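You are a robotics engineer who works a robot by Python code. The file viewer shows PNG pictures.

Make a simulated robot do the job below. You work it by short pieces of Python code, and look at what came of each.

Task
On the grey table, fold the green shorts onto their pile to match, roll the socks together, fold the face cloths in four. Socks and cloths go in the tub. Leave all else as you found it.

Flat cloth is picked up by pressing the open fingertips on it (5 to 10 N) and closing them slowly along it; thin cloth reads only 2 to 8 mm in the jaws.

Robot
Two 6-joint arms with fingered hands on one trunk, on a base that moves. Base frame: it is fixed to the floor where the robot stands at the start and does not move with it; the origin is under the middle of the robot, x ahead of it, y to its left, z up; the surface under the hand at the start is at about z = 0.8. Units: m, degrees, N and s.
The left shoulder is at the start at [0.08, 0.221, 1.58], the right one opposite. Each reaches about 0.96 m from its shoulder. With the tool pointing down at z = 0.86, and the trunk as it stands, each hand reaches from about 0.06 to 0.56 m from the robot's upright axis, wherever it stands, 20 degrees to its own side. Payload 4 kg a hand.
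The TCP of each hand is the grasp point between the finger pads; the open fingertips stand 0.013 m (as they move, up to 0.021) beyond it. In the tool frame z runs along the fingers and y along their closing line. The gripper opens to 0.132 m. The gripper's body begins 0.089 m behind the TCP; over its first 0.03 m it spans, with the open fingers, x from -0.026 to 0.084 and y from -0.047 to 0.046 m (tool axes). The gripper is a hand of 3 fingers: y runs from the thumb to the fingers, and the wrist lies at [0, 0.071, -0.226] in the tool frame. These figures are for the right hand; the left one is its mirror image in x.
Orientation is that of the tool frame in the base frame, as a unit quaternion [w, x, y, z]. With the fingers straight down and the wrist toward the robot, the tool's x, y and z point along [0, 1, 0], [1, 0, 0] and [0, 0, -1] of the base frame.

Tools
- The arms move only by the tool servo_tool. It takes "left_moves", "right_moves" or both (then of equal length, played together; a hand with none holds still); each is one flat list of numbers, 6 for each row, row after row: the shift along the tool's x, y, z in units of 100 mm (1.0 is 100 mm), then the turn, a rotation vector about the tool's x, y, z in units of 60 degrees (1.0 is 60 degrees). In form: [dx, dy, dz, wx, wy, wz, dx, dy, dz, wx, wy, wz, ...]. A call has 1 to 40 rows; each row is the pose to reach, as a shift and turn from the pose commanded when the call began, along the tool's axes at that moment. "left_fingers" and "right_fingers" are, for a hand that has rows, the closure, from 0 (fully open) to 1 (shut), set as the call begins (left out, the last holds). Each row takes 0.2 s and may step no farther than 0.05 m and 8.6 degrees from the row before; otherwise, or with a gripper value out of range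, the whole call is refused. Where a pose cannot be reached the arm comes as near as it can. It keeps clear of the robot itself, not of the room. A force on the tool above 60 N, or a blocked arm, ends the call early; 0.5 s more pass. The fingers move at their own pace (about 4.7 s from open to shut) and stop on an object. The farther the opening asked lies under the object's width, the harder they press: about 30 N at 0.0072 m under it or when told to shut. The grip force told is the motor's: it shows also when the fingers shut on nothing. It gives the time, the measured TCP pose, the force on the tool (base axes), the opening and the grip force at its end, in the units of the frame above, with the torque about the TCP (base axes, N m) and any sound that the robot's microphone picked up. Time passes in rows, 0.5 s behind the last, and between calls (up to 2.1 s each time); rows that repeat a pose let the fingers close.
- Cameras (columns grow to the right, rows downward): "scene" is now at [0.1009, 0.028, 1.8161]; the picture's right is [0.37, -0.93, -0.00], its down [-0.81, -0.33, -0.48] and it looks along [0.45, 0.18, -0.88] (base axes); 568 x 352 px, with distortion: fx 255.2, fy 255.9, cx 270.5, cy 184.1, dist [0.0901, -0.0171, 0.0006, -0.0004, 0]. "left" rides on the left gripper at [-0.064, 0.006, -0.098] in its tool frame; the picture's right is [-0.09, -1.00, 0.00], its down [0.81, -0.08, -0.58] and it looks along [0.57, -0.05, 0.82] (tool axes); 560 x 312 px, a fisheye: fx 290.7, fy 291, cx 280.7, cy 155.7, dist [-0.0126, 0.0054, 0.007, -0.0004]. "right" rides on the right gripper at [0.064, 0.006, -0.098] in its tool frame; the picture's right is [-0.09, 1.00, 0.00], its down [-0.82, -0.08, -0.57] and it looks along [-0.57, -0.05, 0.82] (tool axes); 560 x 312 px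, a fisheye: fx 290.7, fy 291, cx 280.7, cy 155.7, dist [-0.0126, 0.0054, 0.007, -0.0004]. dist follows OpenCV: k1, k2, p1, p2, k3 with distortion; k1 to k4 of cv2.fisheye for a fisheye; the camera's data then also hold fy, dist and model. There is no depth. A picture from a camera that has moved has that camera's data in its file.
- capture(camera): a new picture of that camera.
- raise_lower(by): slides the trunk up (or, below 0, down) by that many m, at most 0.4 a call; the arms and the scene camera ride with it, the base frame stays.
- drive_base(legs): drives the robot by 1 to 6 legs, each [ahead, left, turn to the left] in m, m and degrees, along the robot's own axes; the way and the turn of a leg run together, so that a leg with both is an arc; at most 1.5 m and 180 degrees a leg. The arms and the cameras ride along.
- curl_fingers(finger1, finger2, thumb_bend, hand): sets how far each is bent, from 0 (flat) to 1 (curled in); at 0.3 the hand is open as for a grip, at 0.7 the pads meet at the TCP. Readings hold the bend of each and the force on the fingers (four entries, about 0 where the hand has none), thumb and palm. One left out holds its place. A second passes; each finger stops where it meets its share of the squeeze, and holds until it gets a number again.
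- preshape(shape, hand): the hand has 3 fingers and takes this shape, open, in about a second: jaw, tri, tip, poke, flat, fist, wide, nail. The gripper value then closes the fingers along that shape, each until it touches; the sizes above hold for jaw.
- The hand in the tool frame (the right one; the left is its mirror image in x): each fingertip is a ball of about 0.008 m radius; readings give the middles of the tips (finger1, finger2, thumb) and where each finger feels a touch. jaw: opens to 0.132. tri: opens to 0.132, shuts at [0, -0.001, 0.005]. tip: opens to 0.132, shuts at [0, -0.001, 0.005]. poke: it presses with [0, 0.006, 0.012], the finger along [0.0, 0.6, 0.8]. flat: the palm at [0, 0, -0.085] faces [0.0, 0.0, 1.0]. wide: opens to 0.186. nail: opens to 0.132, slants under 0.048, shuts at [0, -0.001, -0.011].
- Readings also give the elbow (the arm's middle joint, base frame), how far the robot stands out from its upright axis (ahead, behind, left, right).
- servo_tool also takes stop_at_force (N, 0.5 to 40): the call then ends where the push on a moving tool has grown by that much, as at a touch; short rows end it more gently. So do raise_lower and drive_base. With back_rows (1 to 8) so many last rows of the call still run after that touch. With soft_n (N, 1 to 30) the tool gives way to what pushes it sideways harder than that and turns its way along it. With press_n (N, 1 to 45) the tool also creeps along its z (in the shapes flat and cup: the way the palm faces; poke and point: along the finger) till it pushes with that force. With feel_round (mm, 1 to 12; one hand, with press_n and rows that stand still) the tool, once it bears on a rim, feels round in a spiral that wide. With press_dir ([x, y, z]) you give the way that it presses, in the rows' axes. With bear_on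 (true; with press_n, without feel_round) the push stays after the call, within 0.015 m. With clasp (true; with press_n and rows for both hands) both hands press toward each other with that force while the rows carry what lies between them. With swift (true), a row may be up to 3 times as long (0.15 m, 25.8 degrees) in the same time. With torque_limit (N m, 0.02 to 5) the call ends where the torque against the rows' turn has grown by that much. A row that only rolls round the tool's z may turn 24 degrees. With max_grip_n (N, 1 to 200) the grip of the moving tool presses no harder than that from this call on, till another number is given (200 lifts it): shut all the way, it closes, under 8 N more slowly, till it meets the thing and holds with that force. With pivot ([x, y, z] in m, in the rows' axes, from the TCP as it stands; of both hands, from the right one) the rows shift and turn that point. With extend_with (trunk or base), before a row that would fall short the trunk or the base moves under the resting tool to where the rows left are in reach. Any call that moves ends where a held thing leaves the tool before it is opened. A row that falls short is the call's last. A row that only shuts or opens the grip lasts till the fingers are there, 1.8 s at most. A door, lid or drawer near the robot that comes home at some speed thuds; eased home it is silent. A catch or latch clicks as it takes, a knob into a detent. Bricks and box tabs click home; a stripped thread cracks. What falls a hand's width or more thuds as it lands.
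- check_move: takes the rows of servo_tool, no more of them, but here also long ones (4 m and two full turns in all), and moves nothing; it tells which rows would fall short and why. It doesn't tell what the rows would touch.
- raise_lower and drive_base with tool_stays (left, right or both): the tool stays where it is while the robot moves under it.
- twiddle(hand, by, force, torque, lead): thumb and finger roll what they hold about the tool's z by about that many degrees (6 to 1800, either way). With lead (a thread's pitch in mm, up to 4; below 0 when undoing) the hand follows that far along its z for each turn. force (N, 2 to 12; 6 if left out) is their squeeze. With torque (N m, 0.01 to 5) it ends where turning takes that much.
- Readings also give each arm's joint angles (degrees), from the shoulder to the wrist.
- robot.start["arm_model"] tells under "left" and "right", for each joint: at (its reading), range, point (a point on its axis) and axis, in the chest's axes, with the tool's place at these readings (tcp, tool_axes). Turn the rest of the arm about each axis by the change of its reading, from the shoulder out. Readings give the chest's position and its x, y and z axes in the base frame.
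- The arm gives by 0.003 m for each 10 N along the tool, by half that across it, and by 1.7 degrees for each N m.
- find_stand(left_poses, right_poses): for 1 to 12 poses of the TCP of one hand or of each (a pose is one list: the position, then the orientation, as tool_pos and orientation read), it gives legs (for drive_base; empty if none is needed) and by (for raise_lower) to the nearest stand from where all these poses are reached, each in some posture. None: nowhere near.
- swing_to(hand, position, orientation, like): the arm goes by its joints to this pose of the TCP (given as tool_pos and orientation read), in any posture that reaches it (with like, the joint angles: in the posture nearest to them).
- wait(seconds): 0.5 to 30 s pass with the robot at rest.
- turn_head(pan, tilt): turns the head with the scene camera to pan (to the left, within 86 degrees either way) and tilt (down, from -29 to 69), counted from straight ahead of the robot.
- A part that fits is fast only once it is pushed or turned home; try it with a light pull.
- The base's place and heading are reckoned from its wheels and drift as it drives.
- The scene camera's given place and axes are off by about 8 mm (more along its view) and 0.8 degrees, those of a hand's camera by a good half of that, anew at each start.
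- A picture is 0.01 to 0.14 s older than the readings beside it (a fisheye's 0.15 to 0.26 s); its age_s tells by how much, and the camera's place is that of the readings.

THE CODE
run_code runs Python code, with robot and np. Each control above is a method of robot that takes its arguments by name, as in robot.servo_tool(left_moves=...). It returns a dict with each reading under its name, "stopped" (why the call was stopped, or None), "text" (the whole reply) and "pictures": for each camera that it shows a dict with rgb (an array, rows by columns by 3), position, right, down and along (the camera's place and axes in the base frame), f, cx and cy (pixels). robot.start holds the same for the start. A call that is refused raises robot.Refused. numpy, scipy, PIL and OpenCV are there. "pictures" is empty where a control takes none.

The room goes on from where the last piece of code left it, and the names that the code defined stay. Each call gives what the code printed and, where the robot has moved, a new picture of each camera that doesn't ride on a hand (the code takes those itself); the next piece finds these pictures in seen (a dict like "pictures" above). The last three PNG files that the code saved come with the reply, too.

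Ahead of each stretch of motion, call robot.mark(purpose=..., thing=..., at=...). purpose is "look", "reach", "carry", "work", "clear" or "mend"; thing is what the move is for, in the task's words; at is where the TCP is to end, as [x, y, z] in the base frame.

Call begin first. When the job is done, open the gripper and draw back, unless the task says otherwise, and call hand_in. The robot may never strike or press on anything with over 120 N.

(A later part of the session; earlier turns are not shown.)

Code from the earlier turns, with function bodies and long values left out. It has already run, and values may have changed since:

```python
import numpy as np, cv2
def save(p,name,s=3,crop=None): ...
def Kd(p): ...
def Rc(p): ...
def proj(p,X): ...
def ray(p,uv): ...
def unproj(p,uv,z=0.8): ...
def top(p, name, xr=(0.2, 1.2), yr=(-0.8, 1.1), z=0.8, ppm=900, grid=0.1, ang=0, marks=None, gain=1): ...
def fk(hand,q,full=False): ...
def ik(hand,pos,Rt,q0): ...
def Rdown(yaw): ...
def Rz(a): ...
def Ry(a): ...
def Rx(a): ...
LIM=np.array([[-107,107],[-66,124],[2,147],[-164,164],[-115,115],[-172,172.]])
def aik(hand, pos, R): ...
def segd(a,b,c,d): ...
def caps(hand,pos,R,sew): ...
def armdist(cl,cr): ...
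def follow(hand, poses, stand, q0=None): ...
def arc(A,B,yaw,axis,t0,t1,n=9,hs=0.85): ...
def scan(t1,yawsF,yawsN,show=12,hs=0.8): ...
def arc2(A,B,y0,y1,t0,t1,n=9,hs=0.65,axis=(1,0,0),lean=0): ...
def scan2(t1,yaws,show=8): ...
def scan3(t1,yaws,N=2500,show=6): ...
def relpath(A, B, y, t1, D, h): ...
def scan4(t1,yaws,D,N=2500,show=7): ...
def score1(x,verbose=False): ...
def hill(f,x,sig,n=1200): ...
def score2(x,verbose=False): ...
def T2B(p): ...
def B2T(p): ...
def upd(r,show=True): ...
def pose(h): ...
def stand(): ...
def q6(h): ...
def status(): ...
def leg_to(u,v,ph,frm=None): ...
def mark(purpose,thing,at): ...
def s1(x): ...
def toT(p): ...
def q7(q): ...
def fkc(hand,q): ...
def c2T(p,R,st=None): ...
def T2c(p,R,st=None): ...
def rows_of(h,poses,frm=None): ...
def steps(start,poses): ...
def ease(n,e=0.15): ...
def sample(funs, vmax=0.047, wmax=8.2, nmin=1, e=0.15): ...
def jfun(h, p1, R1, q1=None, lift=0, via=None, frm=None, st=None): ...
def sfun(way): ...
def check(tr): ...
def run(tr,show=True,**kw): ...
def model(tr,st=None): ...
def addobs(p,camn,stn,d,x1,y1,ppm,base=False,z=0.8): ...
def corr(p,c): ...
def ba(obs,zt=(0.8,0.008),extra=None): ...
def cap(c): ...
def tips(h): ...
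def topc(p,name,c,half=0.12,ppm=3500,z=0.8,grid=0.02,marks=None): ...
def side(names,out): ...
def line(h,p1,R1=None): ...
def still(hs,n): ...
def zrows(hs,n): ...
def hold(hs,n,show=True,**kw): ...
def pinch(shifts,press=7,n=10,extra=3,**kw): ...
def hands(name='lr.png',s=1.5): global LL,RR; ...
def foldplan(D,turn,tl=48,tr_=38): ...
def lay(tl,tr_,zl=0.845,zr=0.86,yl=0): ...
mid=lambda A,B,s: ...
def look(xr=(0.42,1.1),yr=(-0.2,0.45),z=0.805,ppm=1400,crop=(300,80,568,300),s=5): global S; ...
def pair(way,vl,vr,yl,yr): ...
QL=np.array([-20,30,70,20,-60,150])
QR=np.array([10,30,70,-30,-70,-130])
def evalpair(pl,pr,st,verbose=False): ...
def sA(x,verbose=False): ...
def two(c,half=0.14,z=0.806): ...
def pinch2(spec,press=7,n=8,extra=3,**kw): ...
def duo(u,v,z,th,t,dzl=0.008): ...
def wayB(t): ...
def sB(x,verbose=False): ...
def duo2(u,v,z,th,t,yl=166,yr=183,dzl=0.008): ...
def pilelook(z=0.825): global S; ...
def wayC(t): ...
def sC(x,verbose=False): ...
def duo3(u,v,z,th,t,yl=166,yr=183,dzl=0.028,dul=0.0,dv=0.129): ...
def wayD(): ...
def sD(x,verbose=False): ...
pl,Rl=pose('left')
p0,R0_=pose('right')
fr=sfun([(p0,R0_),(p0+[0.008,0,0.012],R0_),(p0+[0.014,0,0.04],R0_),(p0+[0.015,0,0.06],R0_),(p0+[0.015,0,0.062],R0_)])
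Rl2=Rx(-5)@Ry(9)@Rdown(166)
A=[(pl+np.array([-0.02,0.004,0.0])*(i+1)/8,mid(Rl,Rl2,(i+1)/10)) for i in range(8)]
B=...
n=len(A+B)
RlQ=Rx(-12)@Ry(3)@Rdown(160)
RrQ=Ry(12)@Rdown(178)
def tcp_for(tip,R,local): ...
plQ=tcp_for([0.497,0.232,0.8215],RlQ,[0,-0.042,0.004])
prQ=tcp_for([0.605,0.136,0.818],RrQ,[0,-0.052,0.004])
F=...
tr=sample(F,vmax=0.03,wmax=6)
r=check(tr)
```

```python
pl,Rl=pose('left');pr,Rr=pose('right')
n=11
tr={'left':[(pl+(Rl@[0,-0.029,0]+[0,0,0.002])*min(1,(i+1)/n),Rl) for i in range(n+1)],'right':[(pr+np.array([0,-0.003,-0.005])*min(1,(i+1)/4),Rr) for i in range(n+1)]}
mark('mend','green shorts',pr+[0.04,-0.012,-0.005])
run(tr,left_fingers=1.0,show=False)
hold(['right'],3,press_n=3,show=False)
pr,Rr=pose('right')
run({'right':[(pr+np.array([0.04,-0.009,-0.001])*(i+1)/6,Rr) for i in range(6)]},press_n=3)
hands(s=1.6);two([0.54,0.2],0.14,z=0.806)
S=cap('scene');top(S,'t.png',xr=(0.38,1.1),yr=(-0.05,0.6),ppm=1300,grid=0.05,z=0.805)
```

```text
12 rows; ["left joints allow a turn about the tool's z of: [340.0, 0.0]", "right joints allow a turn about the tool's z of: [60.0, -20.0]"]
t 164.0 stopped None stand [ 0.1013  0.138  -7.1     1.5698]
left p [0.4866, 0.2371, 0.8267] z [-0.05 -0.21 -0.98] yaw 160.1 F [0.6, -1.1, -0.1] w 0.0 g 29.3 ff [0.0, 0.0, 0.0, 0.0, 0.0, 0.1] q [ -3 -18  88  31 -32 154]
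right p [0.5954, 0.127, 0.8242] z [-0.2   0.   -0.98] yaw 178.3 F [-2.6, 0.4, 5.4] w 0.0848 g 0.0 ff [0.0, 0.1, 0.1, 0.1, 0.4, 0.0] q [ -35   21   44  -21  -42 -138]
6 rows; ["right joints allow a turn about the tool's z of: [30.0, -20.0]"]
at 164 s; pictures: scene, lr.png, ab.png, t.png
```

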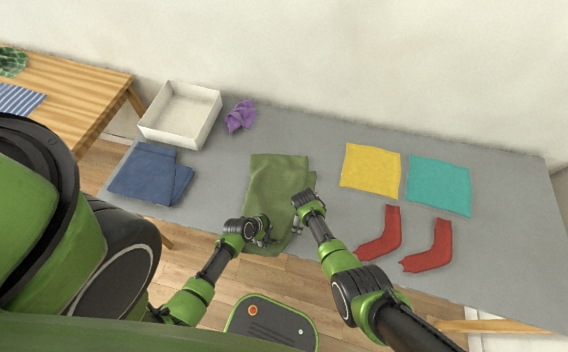

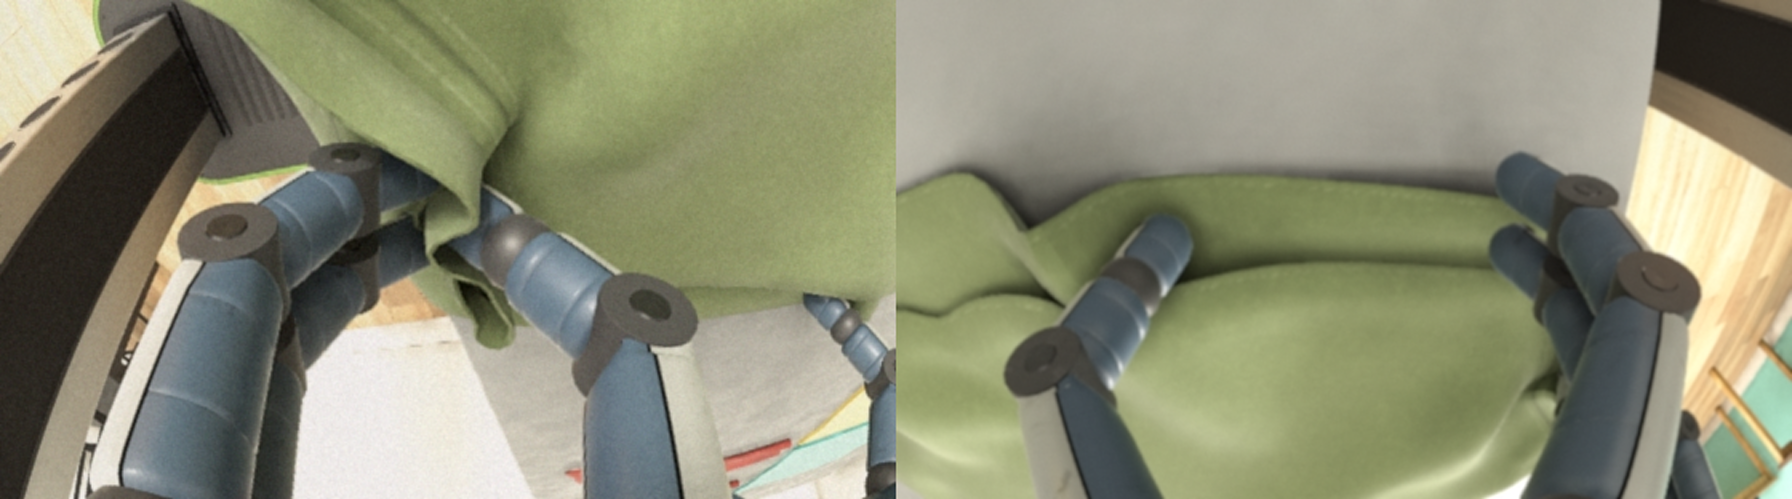

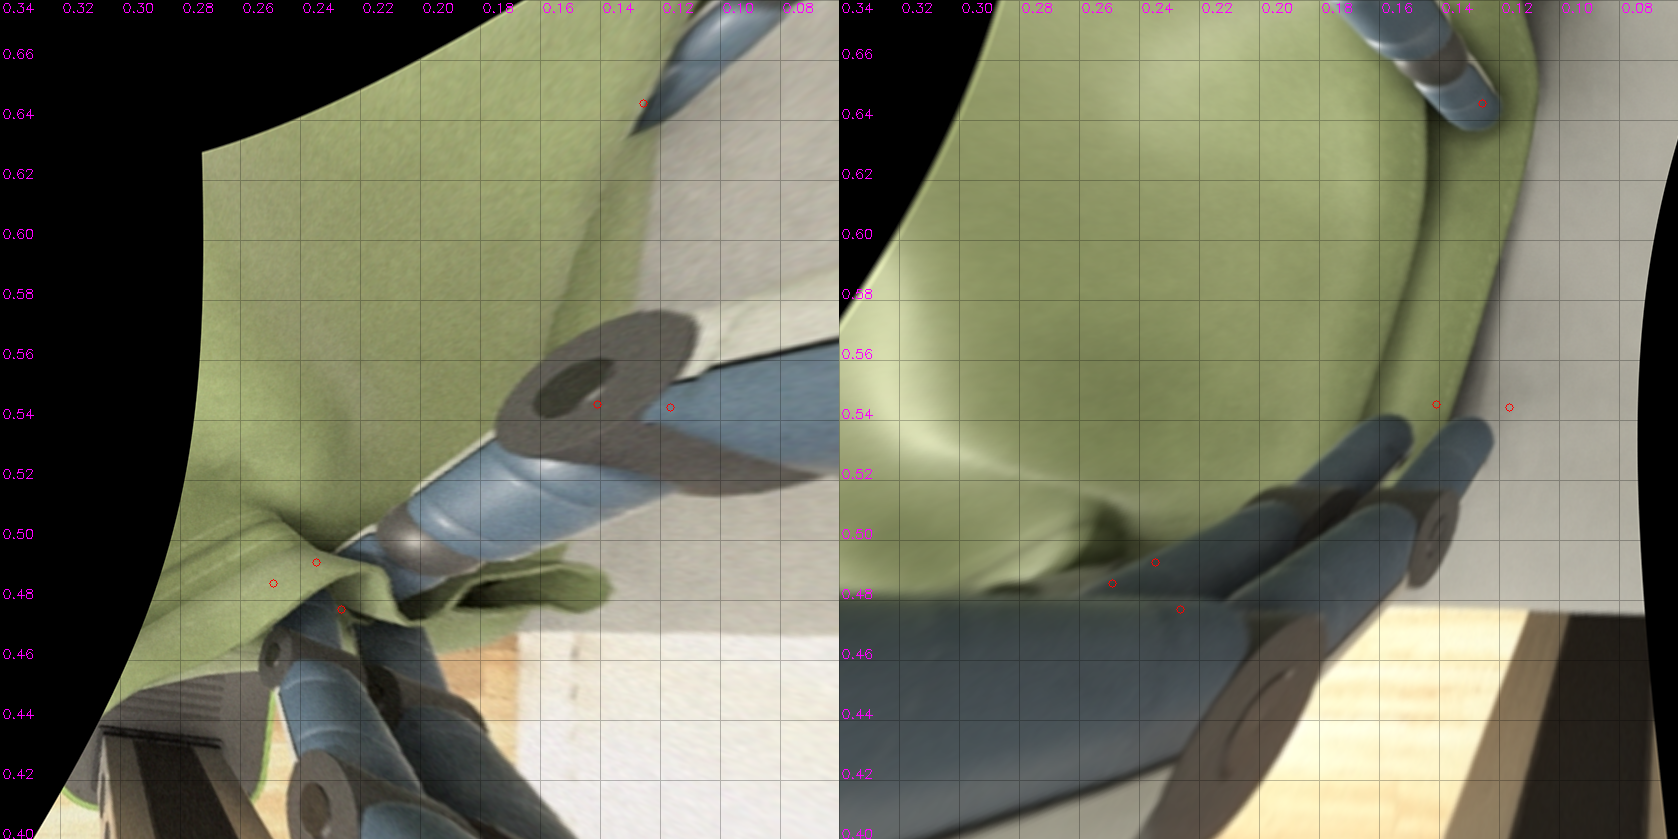

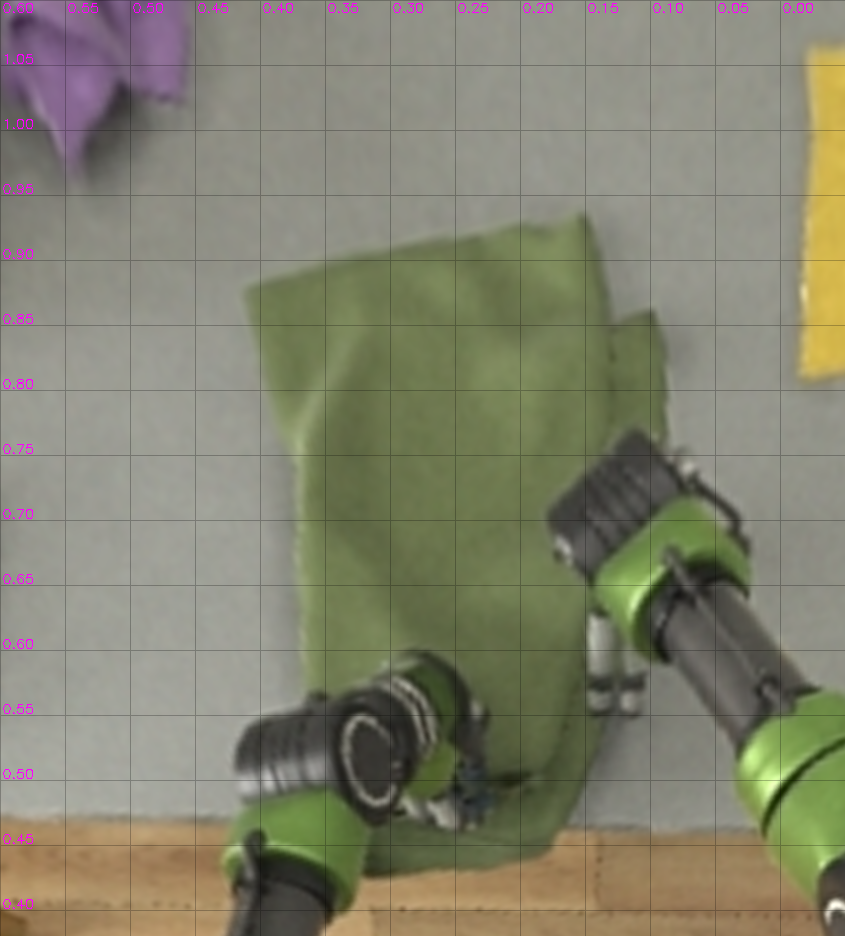

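```python
acc=np.mean([cap('scene')['rgb'].astype(float) for i in range(4)],0);Sa=dict(S);Sa['rgb']=np.clip(acc*1.25,0,255).astype(np.uint8)
save(Sa,'s.png',14,(225,205,315,270));save(LL,'l.png',6,(200,120,400,260))
print(S['position'])
```

```text
[0.2065 0.1604 1.8018]
at 164 s; pictures: s.png, l.png
```

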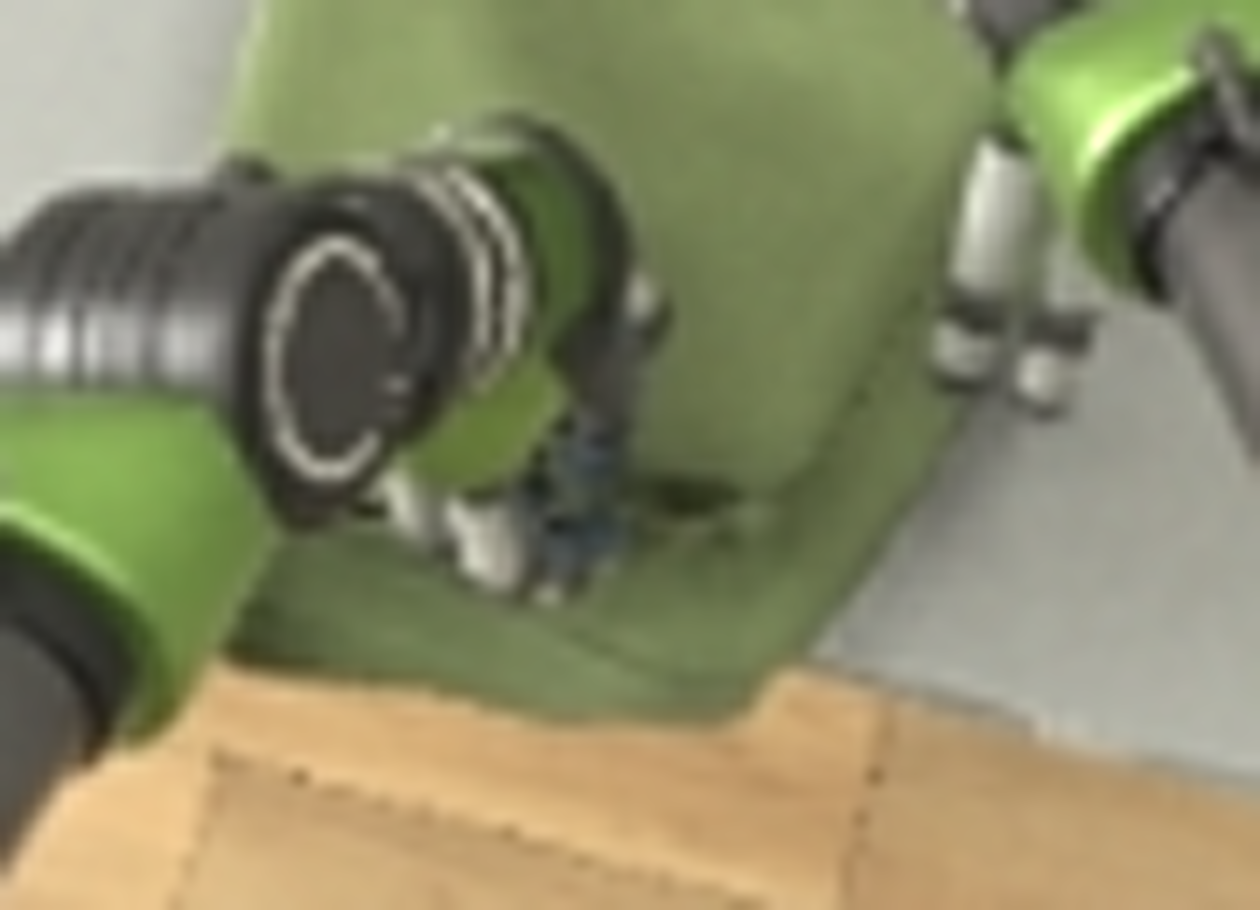

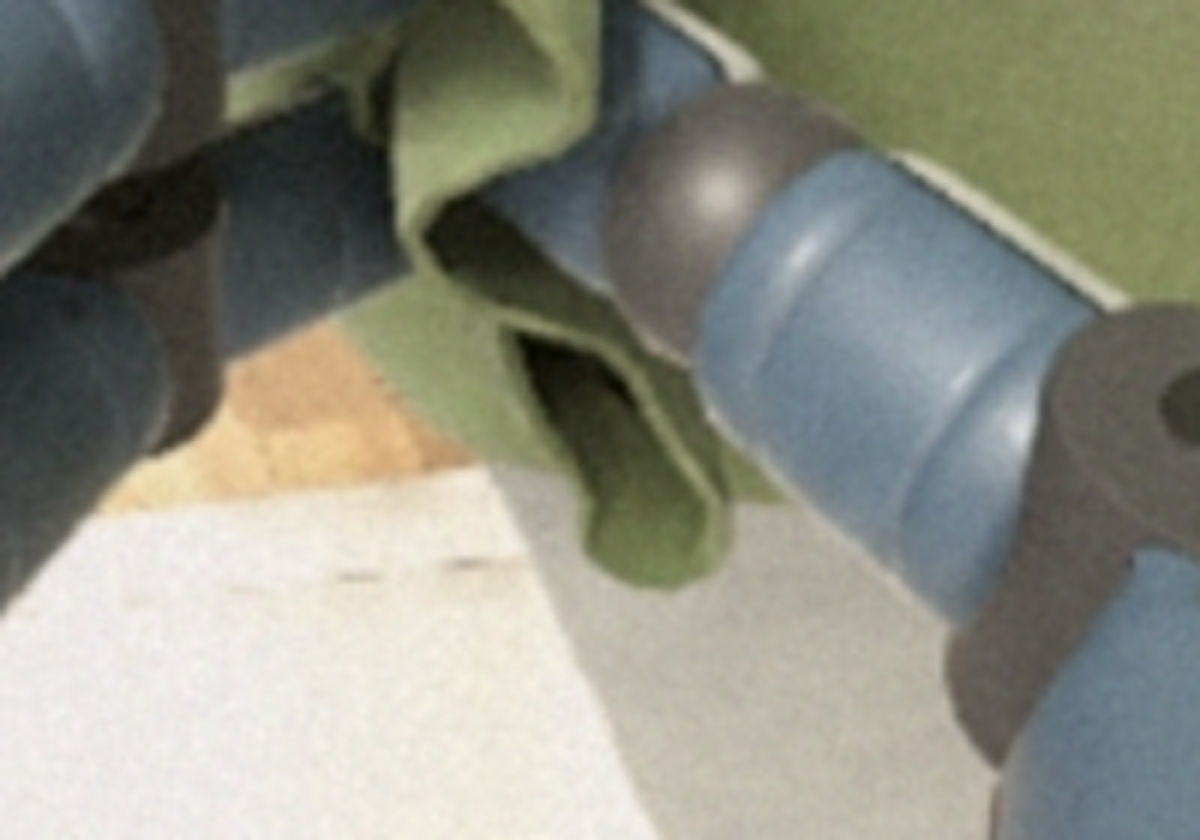

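```python
pr,Rr=pose('right')
tr={'right':[(pr+np.array([0.033,-0.007,-0.0])*(i+1)/5,Ry(-3*(i+1)/5)@Rr) for i in range(5)]}
tr['right']=[(p+[0,0,-0.0027*(i+1)/5],R) for i,(p,R) in enumerate(tr['right'])]
model(tr)
mark('mend','green shorts',tr['right'][-1][0])
run(tr,press_n=3)
hands(s=1.6)
def sacc(n=4,g=1.2):
    s_=cap('scene');acc=np.mean([s_['rgb'].astype(float)]+[cap('scene')['rgb'].astype(float) for i in range(n-1)],0);s_['rgb']=np.clip(acc*g,0,255).astype(np.uint8);return s_
S=sacc();save(S,'s.png',12,(225,190,330,270));save(LL,'l.png',6,(200,120,400,260))
```

```text
right 5 margin 8.5 (array([ -34.,   24.,   30.,  -26.,  -40., -137.]), array([ -33.,   29.,   39.,  -22.,  -34., -134.])) zmin 0.822
t 165.9 stopped None stand [ 0.1014  0.1379 -7.1     1.5698]
left p [0.4865, 0.2372, 0.8268] z [-0.05 -0.21 -0.98] yaw 160.1 F [0.6, -1.1, -0.3] w 0.0 g 29.8 ff [0.0, 0.0, 0.1, 0.0, 0.1, 0.0] q [ -3 -18  88  31 -32 154]
right p [0.6288, 0.1197, 0.822] z [-0.15  0.   -0.99] yaw 178.3 F [-2.4, 0.2, 5.6] w 0.0857 g 0.0 ff [0.1, 0.1, 0.1, 0.0, 0.1, 0.1] q [ -33   26   35  -24  -36 -136]
5 rows; ["right joints allow a turn about the tool's z of: [20.0, -20.0]"]
at 169 s; pictures: scene, lr.png, s.png, l.png
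```

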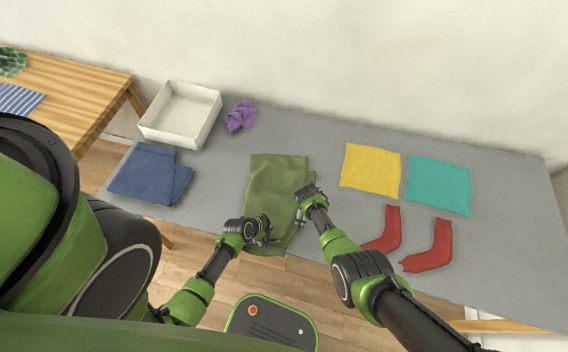

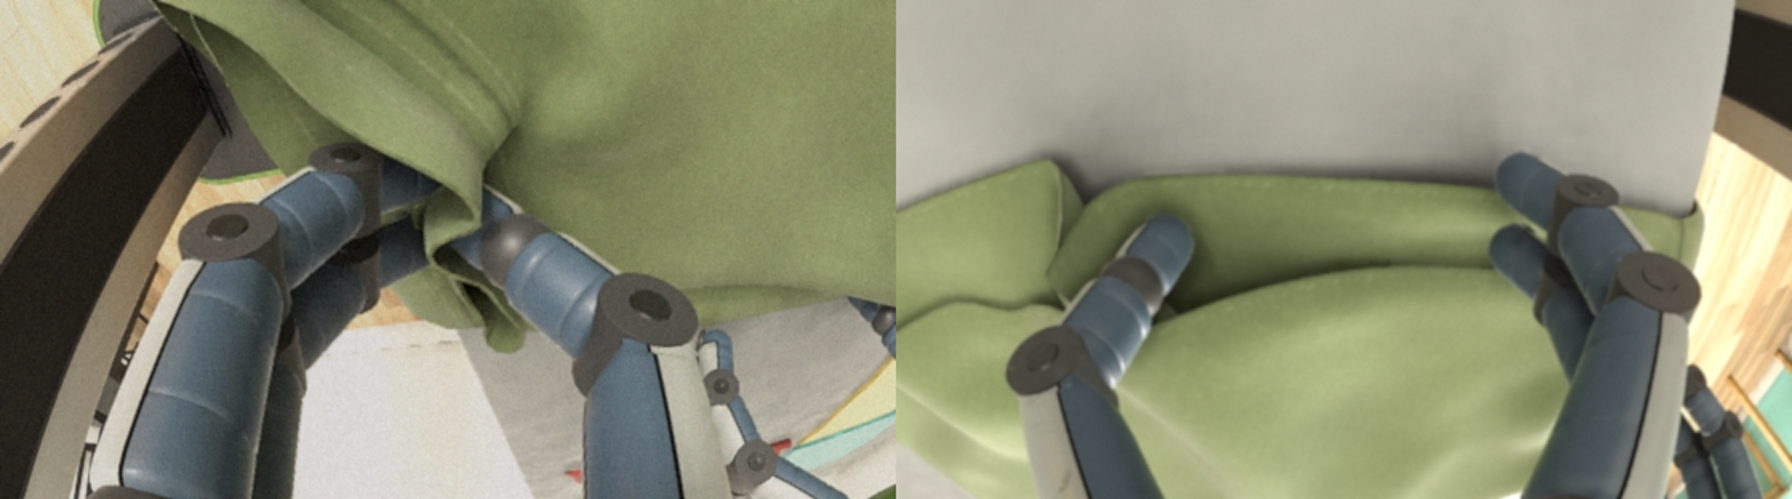

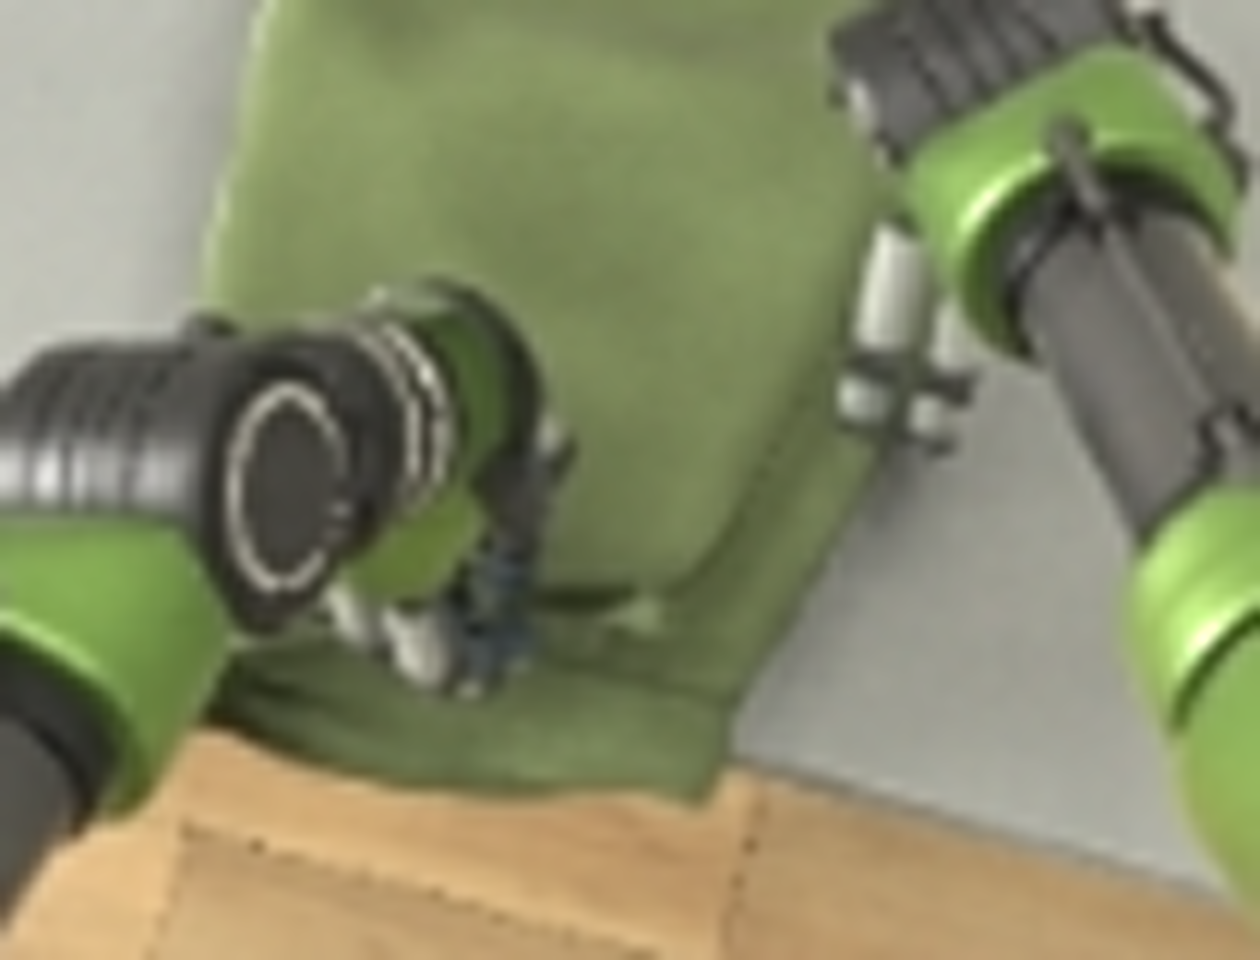

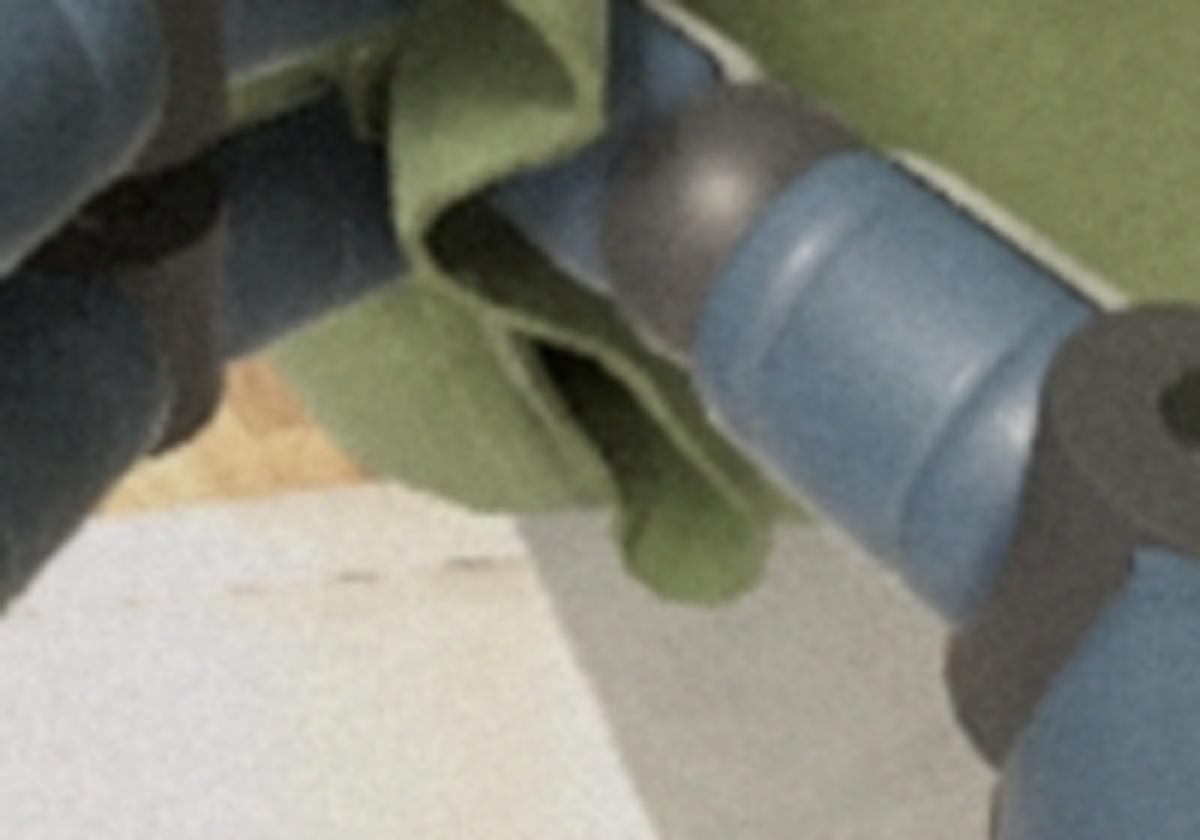

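```python
status()
```

```text
t 165.9 stopped None stand [ 0.1014  0.1379 -7.1     1.5698]
left p [0.4865, 0.2372, 0.8268] z [-0.05 -0.21 -0.98] yaw 160.1 F [0.6, -1.1, -0.3] w 0.0 g 29.8 ff [0.0, 0.0, 0.1, 0.0, 0.1, 0.0] q [ -3 -18  88  31 -32 154]
right p [0.6288, 0.1197, 0.822] z [-0.15  0.   -0.99] yaw 178.3 F [-2.4, 0.2, 5.6] w 0.0857 g 0.0 ff [0.1, 0.1, 0.1, 0.0, 0.1, 0.1] q [ -33   26   35  -24  -36 -136]
at 169 s; pictures: none, as the robot has not moved
```

```python
hands();S=sacc();save(S,'s.png',5,(300,120,568,340));two((0.52,0.24),0.18)
```

```text
at 169 s; pictures: lr.png, s.png, ab.png
```

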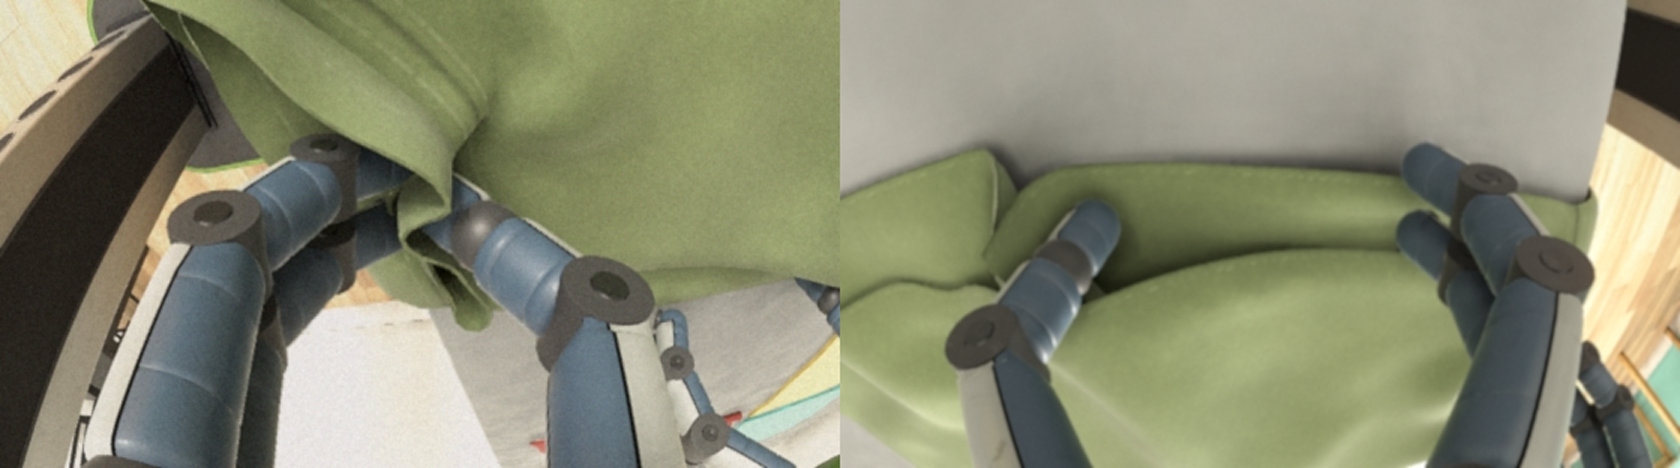

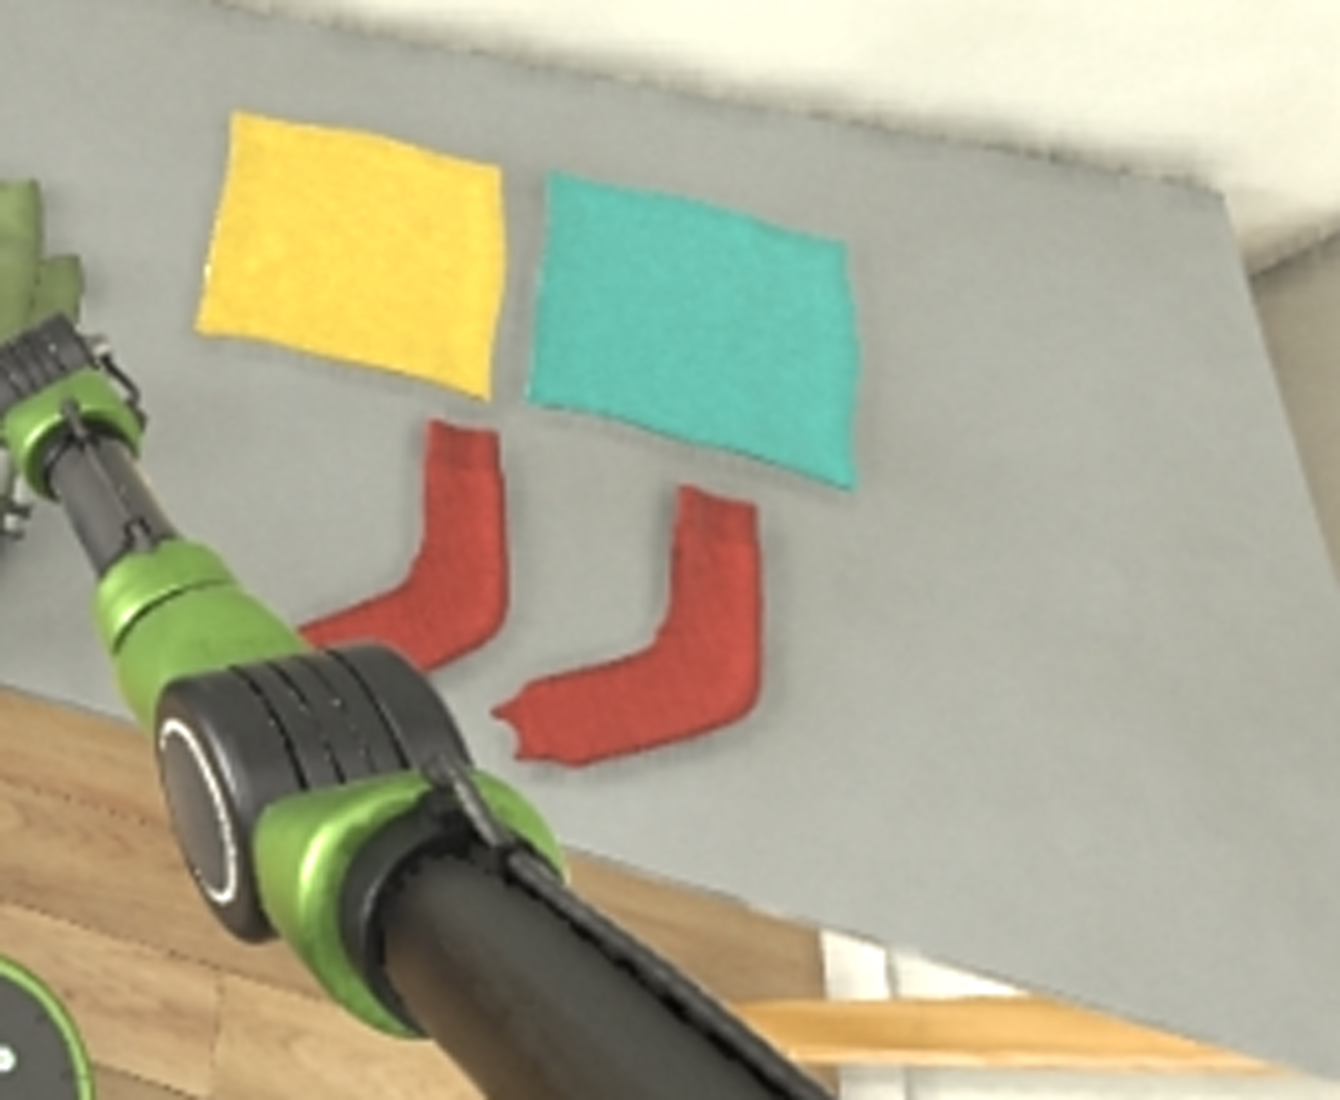

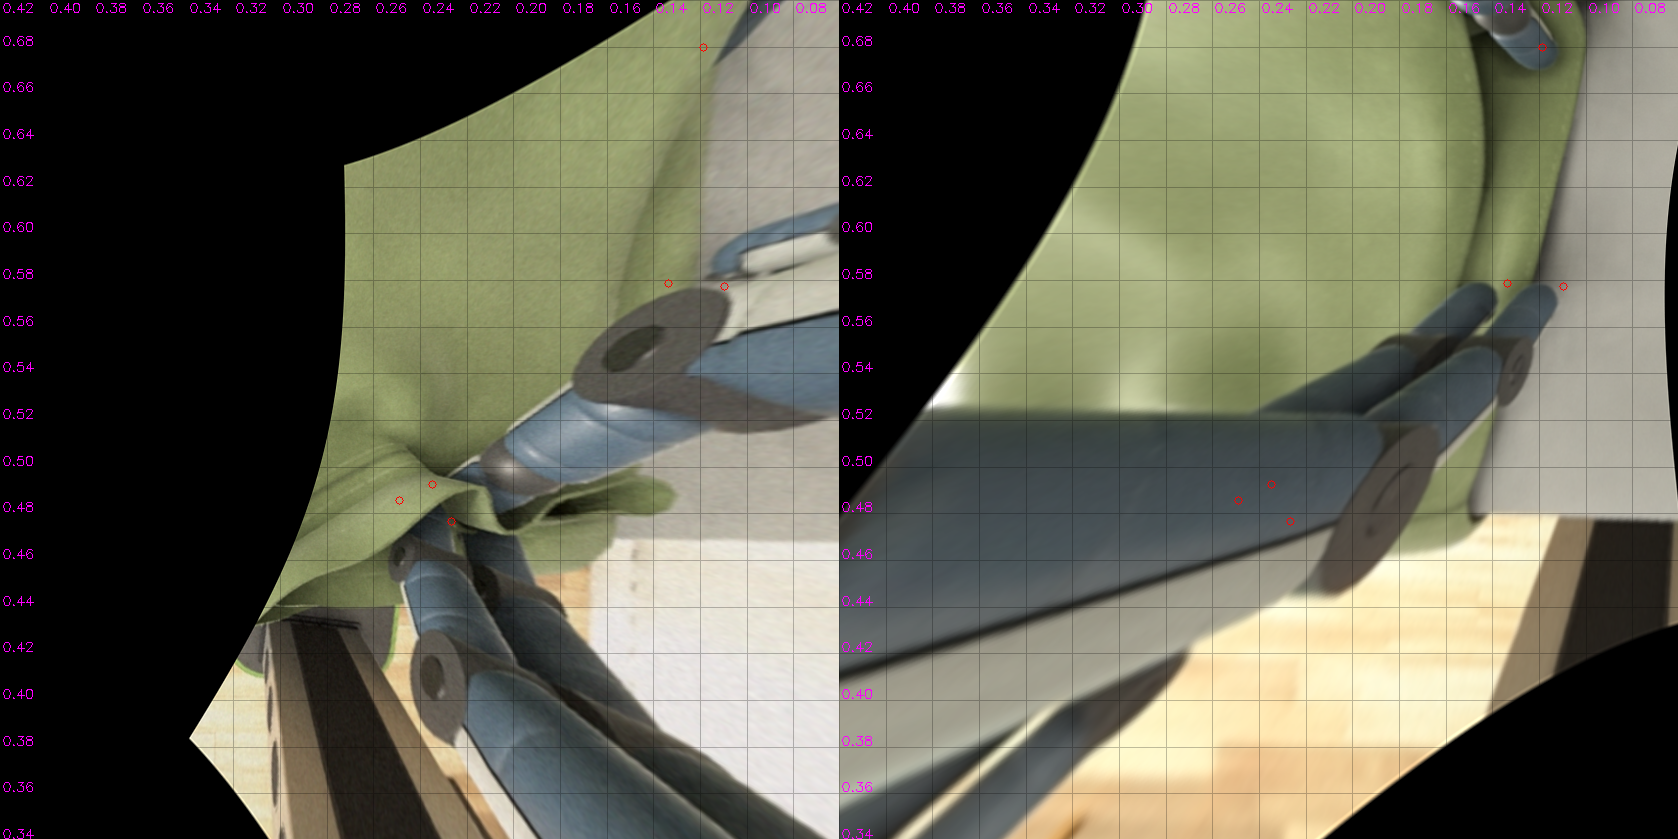

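```python
def gp(h,th,t,d,yaw,roll=0):
    # pose with thumb-tip centre at th, tilt t (wrist to robot), tip distance d
    R=Ry(-t)@Rx(roll)@Rdown(yaw)
    return tcp_for(th,R,[0,-d/2,0.0045]),R
def seqs(yl,yr):
    pl=[gp('left',(0.495,0.335,0.86),30,0.075,yl,-4),gp('left',(0.495,0.335,0.818),30,0.05,yl,-4),gp('left',(0.495,0.335,0.818),15,0.02,yl,-4)]
    pr=[gp('right',(0.495,0.2,0.86),30,0.075,yr,0),gp('right',(0.495,0.2,0.818),30,0.05,yr,0),gp('right',(0.495,0.2,0.818),15,0.02,yr,0)]
    for (u,z,t) in[(0.5,0.95,15),(0.54,1.1,25),(0.58,1.3,40)]:
        a,b=duo2(u,0.2,z,0,t,yl,yr);pl.append(a);pr.append(b)
    return pl,pr
for yl,yr in[(166,183),(170,190),(172,185)]:
    pl,pr=seqs(yl,yr)
    for st in[(0.101,0.138,-7.1,1.57),(0.02,0.138,-7.1,1.57),(0.02,0.2,-7.1,1.57),(0.02,0.26,0,1.57),(0.02,0.2,0,1.57),(0.0,0.26,0,1.5),(-0.03,0.26,0,1.5)]:
        print(yl,yr,st,round(evalpair(pl,pr,st),1))
print(LIM,QL,QR)
pl,pr=seqs(166,183);evalpair(pl,pr,(0.02,0.26,0,1.57),True)
```

```text
166 183 (0.101, 0.138, -7.1, 1.57) -8.3
166 183 (0.02, 0.138, -7.1, 1.57) -1.4
166 183 (0.02, 0.2, -7.1, 1.57) -79.6
166 183 (0.02, 0.26, 0, 1.57) -34.1
166 183 (0.02, 0.2, 0, 1.57) -7.6
166 183 (0.0, 0.26, 0, 1.5) -11.1
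166 183 (-0.03, 0.26, 0, 1.5) -13.2
170 190 (0.101, 0.138, -7.1, 1.57) -8.4
170 190 (0.02, 0.138, -7.1, 1.57) -14.4
170 190 (0.02, 0.2, -7.1, 1.57) -113.8
170 190 (0.02, 0.26, 0, 1.57) -14.6
170 190 (0.02, 0.2, 0, 1.57) -111.1
170 190 (0.0, 0.26, 0, 1.5) -6.7
170 190 (-0.03, 0.26, 0, 1.5) -8.6
172 185 (0.101, 0.138, -7.1, 1.57) -8.5
172 185 (0.02, 0.138, -7.1, 1.57) -22.7
172 185 (0.02, 0.2, -7.1, 1.57) -114.9
172 185 (0.02, 0.26, 0, 1.57) -7.1
172 185 (0.02, 0.2, 0, 1.57) -77.5
172 185 (0.0, 0.26, 0, 1.5) -4.5
172 185 (-0.03, 0.26, 0, 1.5) -6.4
[[-107.  107.]
 [ -66.  124.]
 [   2.  147.]
 [-164.  164.]
 [-115.  115.]
 [-172.  172.]] [-20  30  70  20 -60 150] [  10   30   70  -30  -70 -130]
[[-28 -27 -22 -20 -20 -21]
 [-16 -10  -7 -12  -9   4]
 [ 78  66  73 101 120 136]
 [ 62  44 149 172 170 167]
 [ 16  19  12  34  46  60]
 [120 138  35  12  10   5]] 
 [[ -39  -38  -31  -31  -30  -30]
 [ -12   -7   -4   -9   -7    5]
 [  75   62   70   97  117  133]
 [ -94 -105  -60  -36  -33  -31]
 [ -35  -35  -27  -44  -53  -63]
 [ -72  -60 -107 -138 -149 -163]] 0.04169046335838045
at 169 s; pictures: none, as the robot has not moved
```

```python
def dens(L,n=3):
    o=[L[0]]
    for a,b in zip(L,L[1:]):
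        for i in range(1,n+1): o.append((a[0]+(b[0]-a[0])*i/n,mid(a[1],b[1],i/n)))
    return o
def seqs(yl,yr,rl,rr,t0=28,ul=0.58,tl=30):
    pl=[gp('left',(0.495,0.335,0.85),t0,0.06,yl,rl),gp('left',(0.495,0.335,0.818),t0,0.05,yl,rl),gp('left',(0.495,0.335,0.818),15,0.02,yl,rl)]
    pr=[gp('right',(0.495,0.2,0.85),t0,0.06,yr,rr),gp('right',(0.495,0.2,0.818),t0,0.05,yr,rr),gp('right',(0.495,0.2,0.818),15,0.02,yr,rr)]
    pl.append((np.array([ul,0.335,1.3]),Ry(-tl)@Rx(rl)@Rdown(yl)));pr.append((np.array([ul,0.2,1.3]),Ry(-tl)@Rx(rr)@Rdown(yr)))
    return dens(pl[:3],2)+dens(pl[2:],4)[1:],dens(pr[:3],2)+dens(pr[2:],4)[1:]
def f(x):
    if not(160<x[4]<195 and 168<x[5]<200 and -14<x[6]<6 and -8<x[7]<14 and 1.4<x[3]<1.65 and 0.5<x[8]<0.7 and 10<x[9]<50): return -200
    pl,pr=seqs(x[4],x[5],x[6],x[7],28,x[8],x[9])
    return min(evalpair(pl,pr,x[:4]),9)-8*np.hypot(x[0]-0.05,x[1]-0.2)-0.03*abs(x[2])-10*abs(x[3]-1.57)-0.05*abs(x[4]-176)-0.05*abs(x[5]-183)
import time;t0=time.time()
for x0 in([0.02,0.138,-7,1.57,166,183,-4,0,0.58,35],[0.0,0.26,0,1.5,172,185,-4,0,0.58,35],[0.1,0.138,-7,1.57,166,183,-4,0,0.58,35]):
    x,b=hill(f,x0,[0.03,0.03,4,0.03,4,4,3,3,0.03,5],500);print(np.round(x,3).tolist(),round(b,1),round(time.time()-t0))
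    evalpair(*seqs(x[4],x[5],x[6],x[7],28,x[8],x[9]),x[:4],True)
```

```text
[0.019, 0.18, 0.575, 1.569, 166.398, 182.696, -10.873, -0.557, 0.596, 46.418] 8.2 4
[[  0   0  -1  -1  -1  -1  -2  -2  -2]
 [-16 -14 -13 -11  -9 -15 -16 -12  -2]
 [ 77  73  68  72  74  98 115 127 136]
 [113 120 127  96  63  42  32  26  21]
 [-19 -20 -21 -17 -19 -24 -31 -39 -48]
 [ 62  55  48  80 116 137 149 156 162]] 
 [[ -49  -49  -49  -45  -42  -42  -41  -40  -39]
 [  -2    0    2    2    3   -3   -3    1    9]
 [  66   61   55   60   62   87  104  116  123]
 [ -85  -88  -92  -79  -64  -56  -53  -51  -48]
 [ -44  -44  -43  -39  -37  -44  -50  -54  -57]
 [ -76  -71  -66  -81  -97 -113 -125 -137 -149]] 0.056484198535164815
[0.053, 0.206, -1.049, 1.568, 176.322, 183.282, 2.117, 4.979, 0.621, 49.443] 8.9 7
[[-28 -28 -27 -24 -21 -21 -20 -19 -18]
 [-20 -18 -17 -16 -14 -19 -19 -14  -5]
 [ 81  77  73  77  79 101 117 129 137]
 [ 82  77  71  95 125 136 142 149 154]
 [ 26  26  27  21  21  28  33  39  46]
 [106 112 118  93  62  47  35  25  15]] 
 [[ -49  -48  -48  -44  -41  -40  -39  -37  -36]
 [ -10   -9   -7   -6   -5  -10  -10   -6    3]
 [  73   69   64   68   71   94  110  121  128]
 [ -89  -92  -96  -81  -62  -54  -49  -45  -40]
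 [ -38  -38  -38  -32  -30  -37  -41  -45  -49]
 [ -71  -66  -61  -78  -97 -113 -126 -138 -151]] 0.04098348363439058
[0.047, 0.19, 0.375, 1.572, 164.376, 183.234, -10.432, 2.485, 0.654, 44.51] 8.3 11
[[ -2  -3  -3  -3  -3  -3  -3  -3  -3]
 [-20 -18 -16 -15 -13 -17 -15  -9   3]
 [ 79  75  70  74  77  99 114 125 130]
 [120 126 132 102  65  41  30  24  20]
 [-19 -20 -21 -16 -17 -24 -32 -41 -50]
 [ 55  48  42  74 113 137 149 157 162]] 
 [[ -51  -50  -50  -46  -43  -40  -38  -36  -34]
 [  -7   -5   -3   -3   -2   -6   -5    1   11]
 [  70   65   60   65   67   90  105  116  121]
 [ -87  -90  -94  -80  -64  -54  -48  -43  -38]
 [ -43  -42  -42  -37  -34  -41  -46  -50  -55]
 [ -72  -68  -63  -78  -95 -114 -128 -142 -153]] 0.06194267641476553
at 169 s; pictures: none, as the robot has not moved
```

```python
ST1=np.array([0.02,0.18,0.6,1.57])
def carry_pose(p,R,st_to,st_from=None):
    # pose that, held relative to the chest, ends at (p,R) once the base stands at st_to
    s=stand() if st_from is None else st_from
    D=Rz(s[2]-st_to[2]);return np.array([s[0],s[1],0])+D@(np.array(p)-np.array([st_to[0],st_to[1],0])),D@R
pgl=gp('left',(0.49,0.335,0.885),24,0.058,166,-11);pgr=gp('right',(0.49,0.195,0.885),24,0.058,183,-1)
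el=carry_pose(*pgl,ST1);er=carry_pose(*pgr,ST1);print(el[0],er[0])
pl0,Rl0=pose('left');pr0,Rr0=pose('right')
n=8
L1=[(pl0+np.array([-0.044,0.009,0.003])*(i+1)/n,Rl0) for i in range(n)]
R1=[(pr0+np.array([0,0,0.045])*min(1,(i+1)/3)+np.array([-0.05,-0.02,0.01])*max(0,(i-2)/5),Rr0) for i in range(n)]
fl=sfun([L1[-1],(L1[-1][0]+[0.01,0,0.04],Rl0),((L1[-1][0]+el[0])/2+[0.01,0,0.025],mid(Rl0,el[1],0.4)),el]);fr=sfun([R1[-1],er])
t2=sample({'left':fl,'right':fr})
tr={'left':L1+t2['left'],'right':R1+t2['right']}
model(tr);r=check(tr)
if 'every row' in r['text']:
    mark('clear','green shorts',el[0])
    run(tr,left_fingers=0.68,right_fingers=0.68)
    hands();S=sacc();save(S,'s.png',5,(230,80,470,300));two((0.52,0.24),0.18)
```

```text
[0.5623 0.2399 0.8764] [0.541  0.0922 0.8774]
left 14 margin 13.5 (array([ -2., -25.,  88.,  29., -37., 101.]), array([  0., -18., 100.,  76., -19., 155.])) zmin 0.827
right 14 margin 17.0 (array([ -48.,   -6.,   39.,  -70.,  -53., -145.]), array([-33.,  26.,  79., -18., -39., -94.])) zmin 0.837
armdist 0.068
check: every row is in reach
left fingertips at the last pose, as now bent (base frame): [[0.504, 0.358, 0.868], [0.498, 0.335, 0.868], [0.51, 0.345, 0.875]]
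right fingertips at the last pose, as now bent (base frame): [[0.468, 0.18, 0.852], [0.465, 0.204, 0.851], [0.56, 0.203, 0.893]]
t 172.7 stopped None stand [ 0.1014  0.1379 -7.1     1.5698]
left p [0.5628, 0.2395, 0.8765] z [ 0.37 -0.24 -0.9 ] yaw 156.8 F [-0.1, -1.4, 0.1] w 0.0428 g 0.0 ff [0.1, 0.0, 0.0, 0.0, 0.1, 0.0] q [ -1 -20  90  76 -18 101]
right p [0.5403, 0.0912, 0.8761] z [ 0.4  -0.08 -0.91] yaw 175.4 F [0.4, -0.5, -1.0] w 0.0417 g 0.1 ff [0.1, 0.1, 0.0, 0.0, 0.1, 0.0] q [-49  -7  80 -70 -45 -93]
14 rows; ["left joints allow a turn about the tool's z of: [330.0, 0.0]", "right joints allow a turn about the tool's z of: [300.0, -30.0]"]
at 173 s; pictures: scene, lr.png, s.png, ab.png
```

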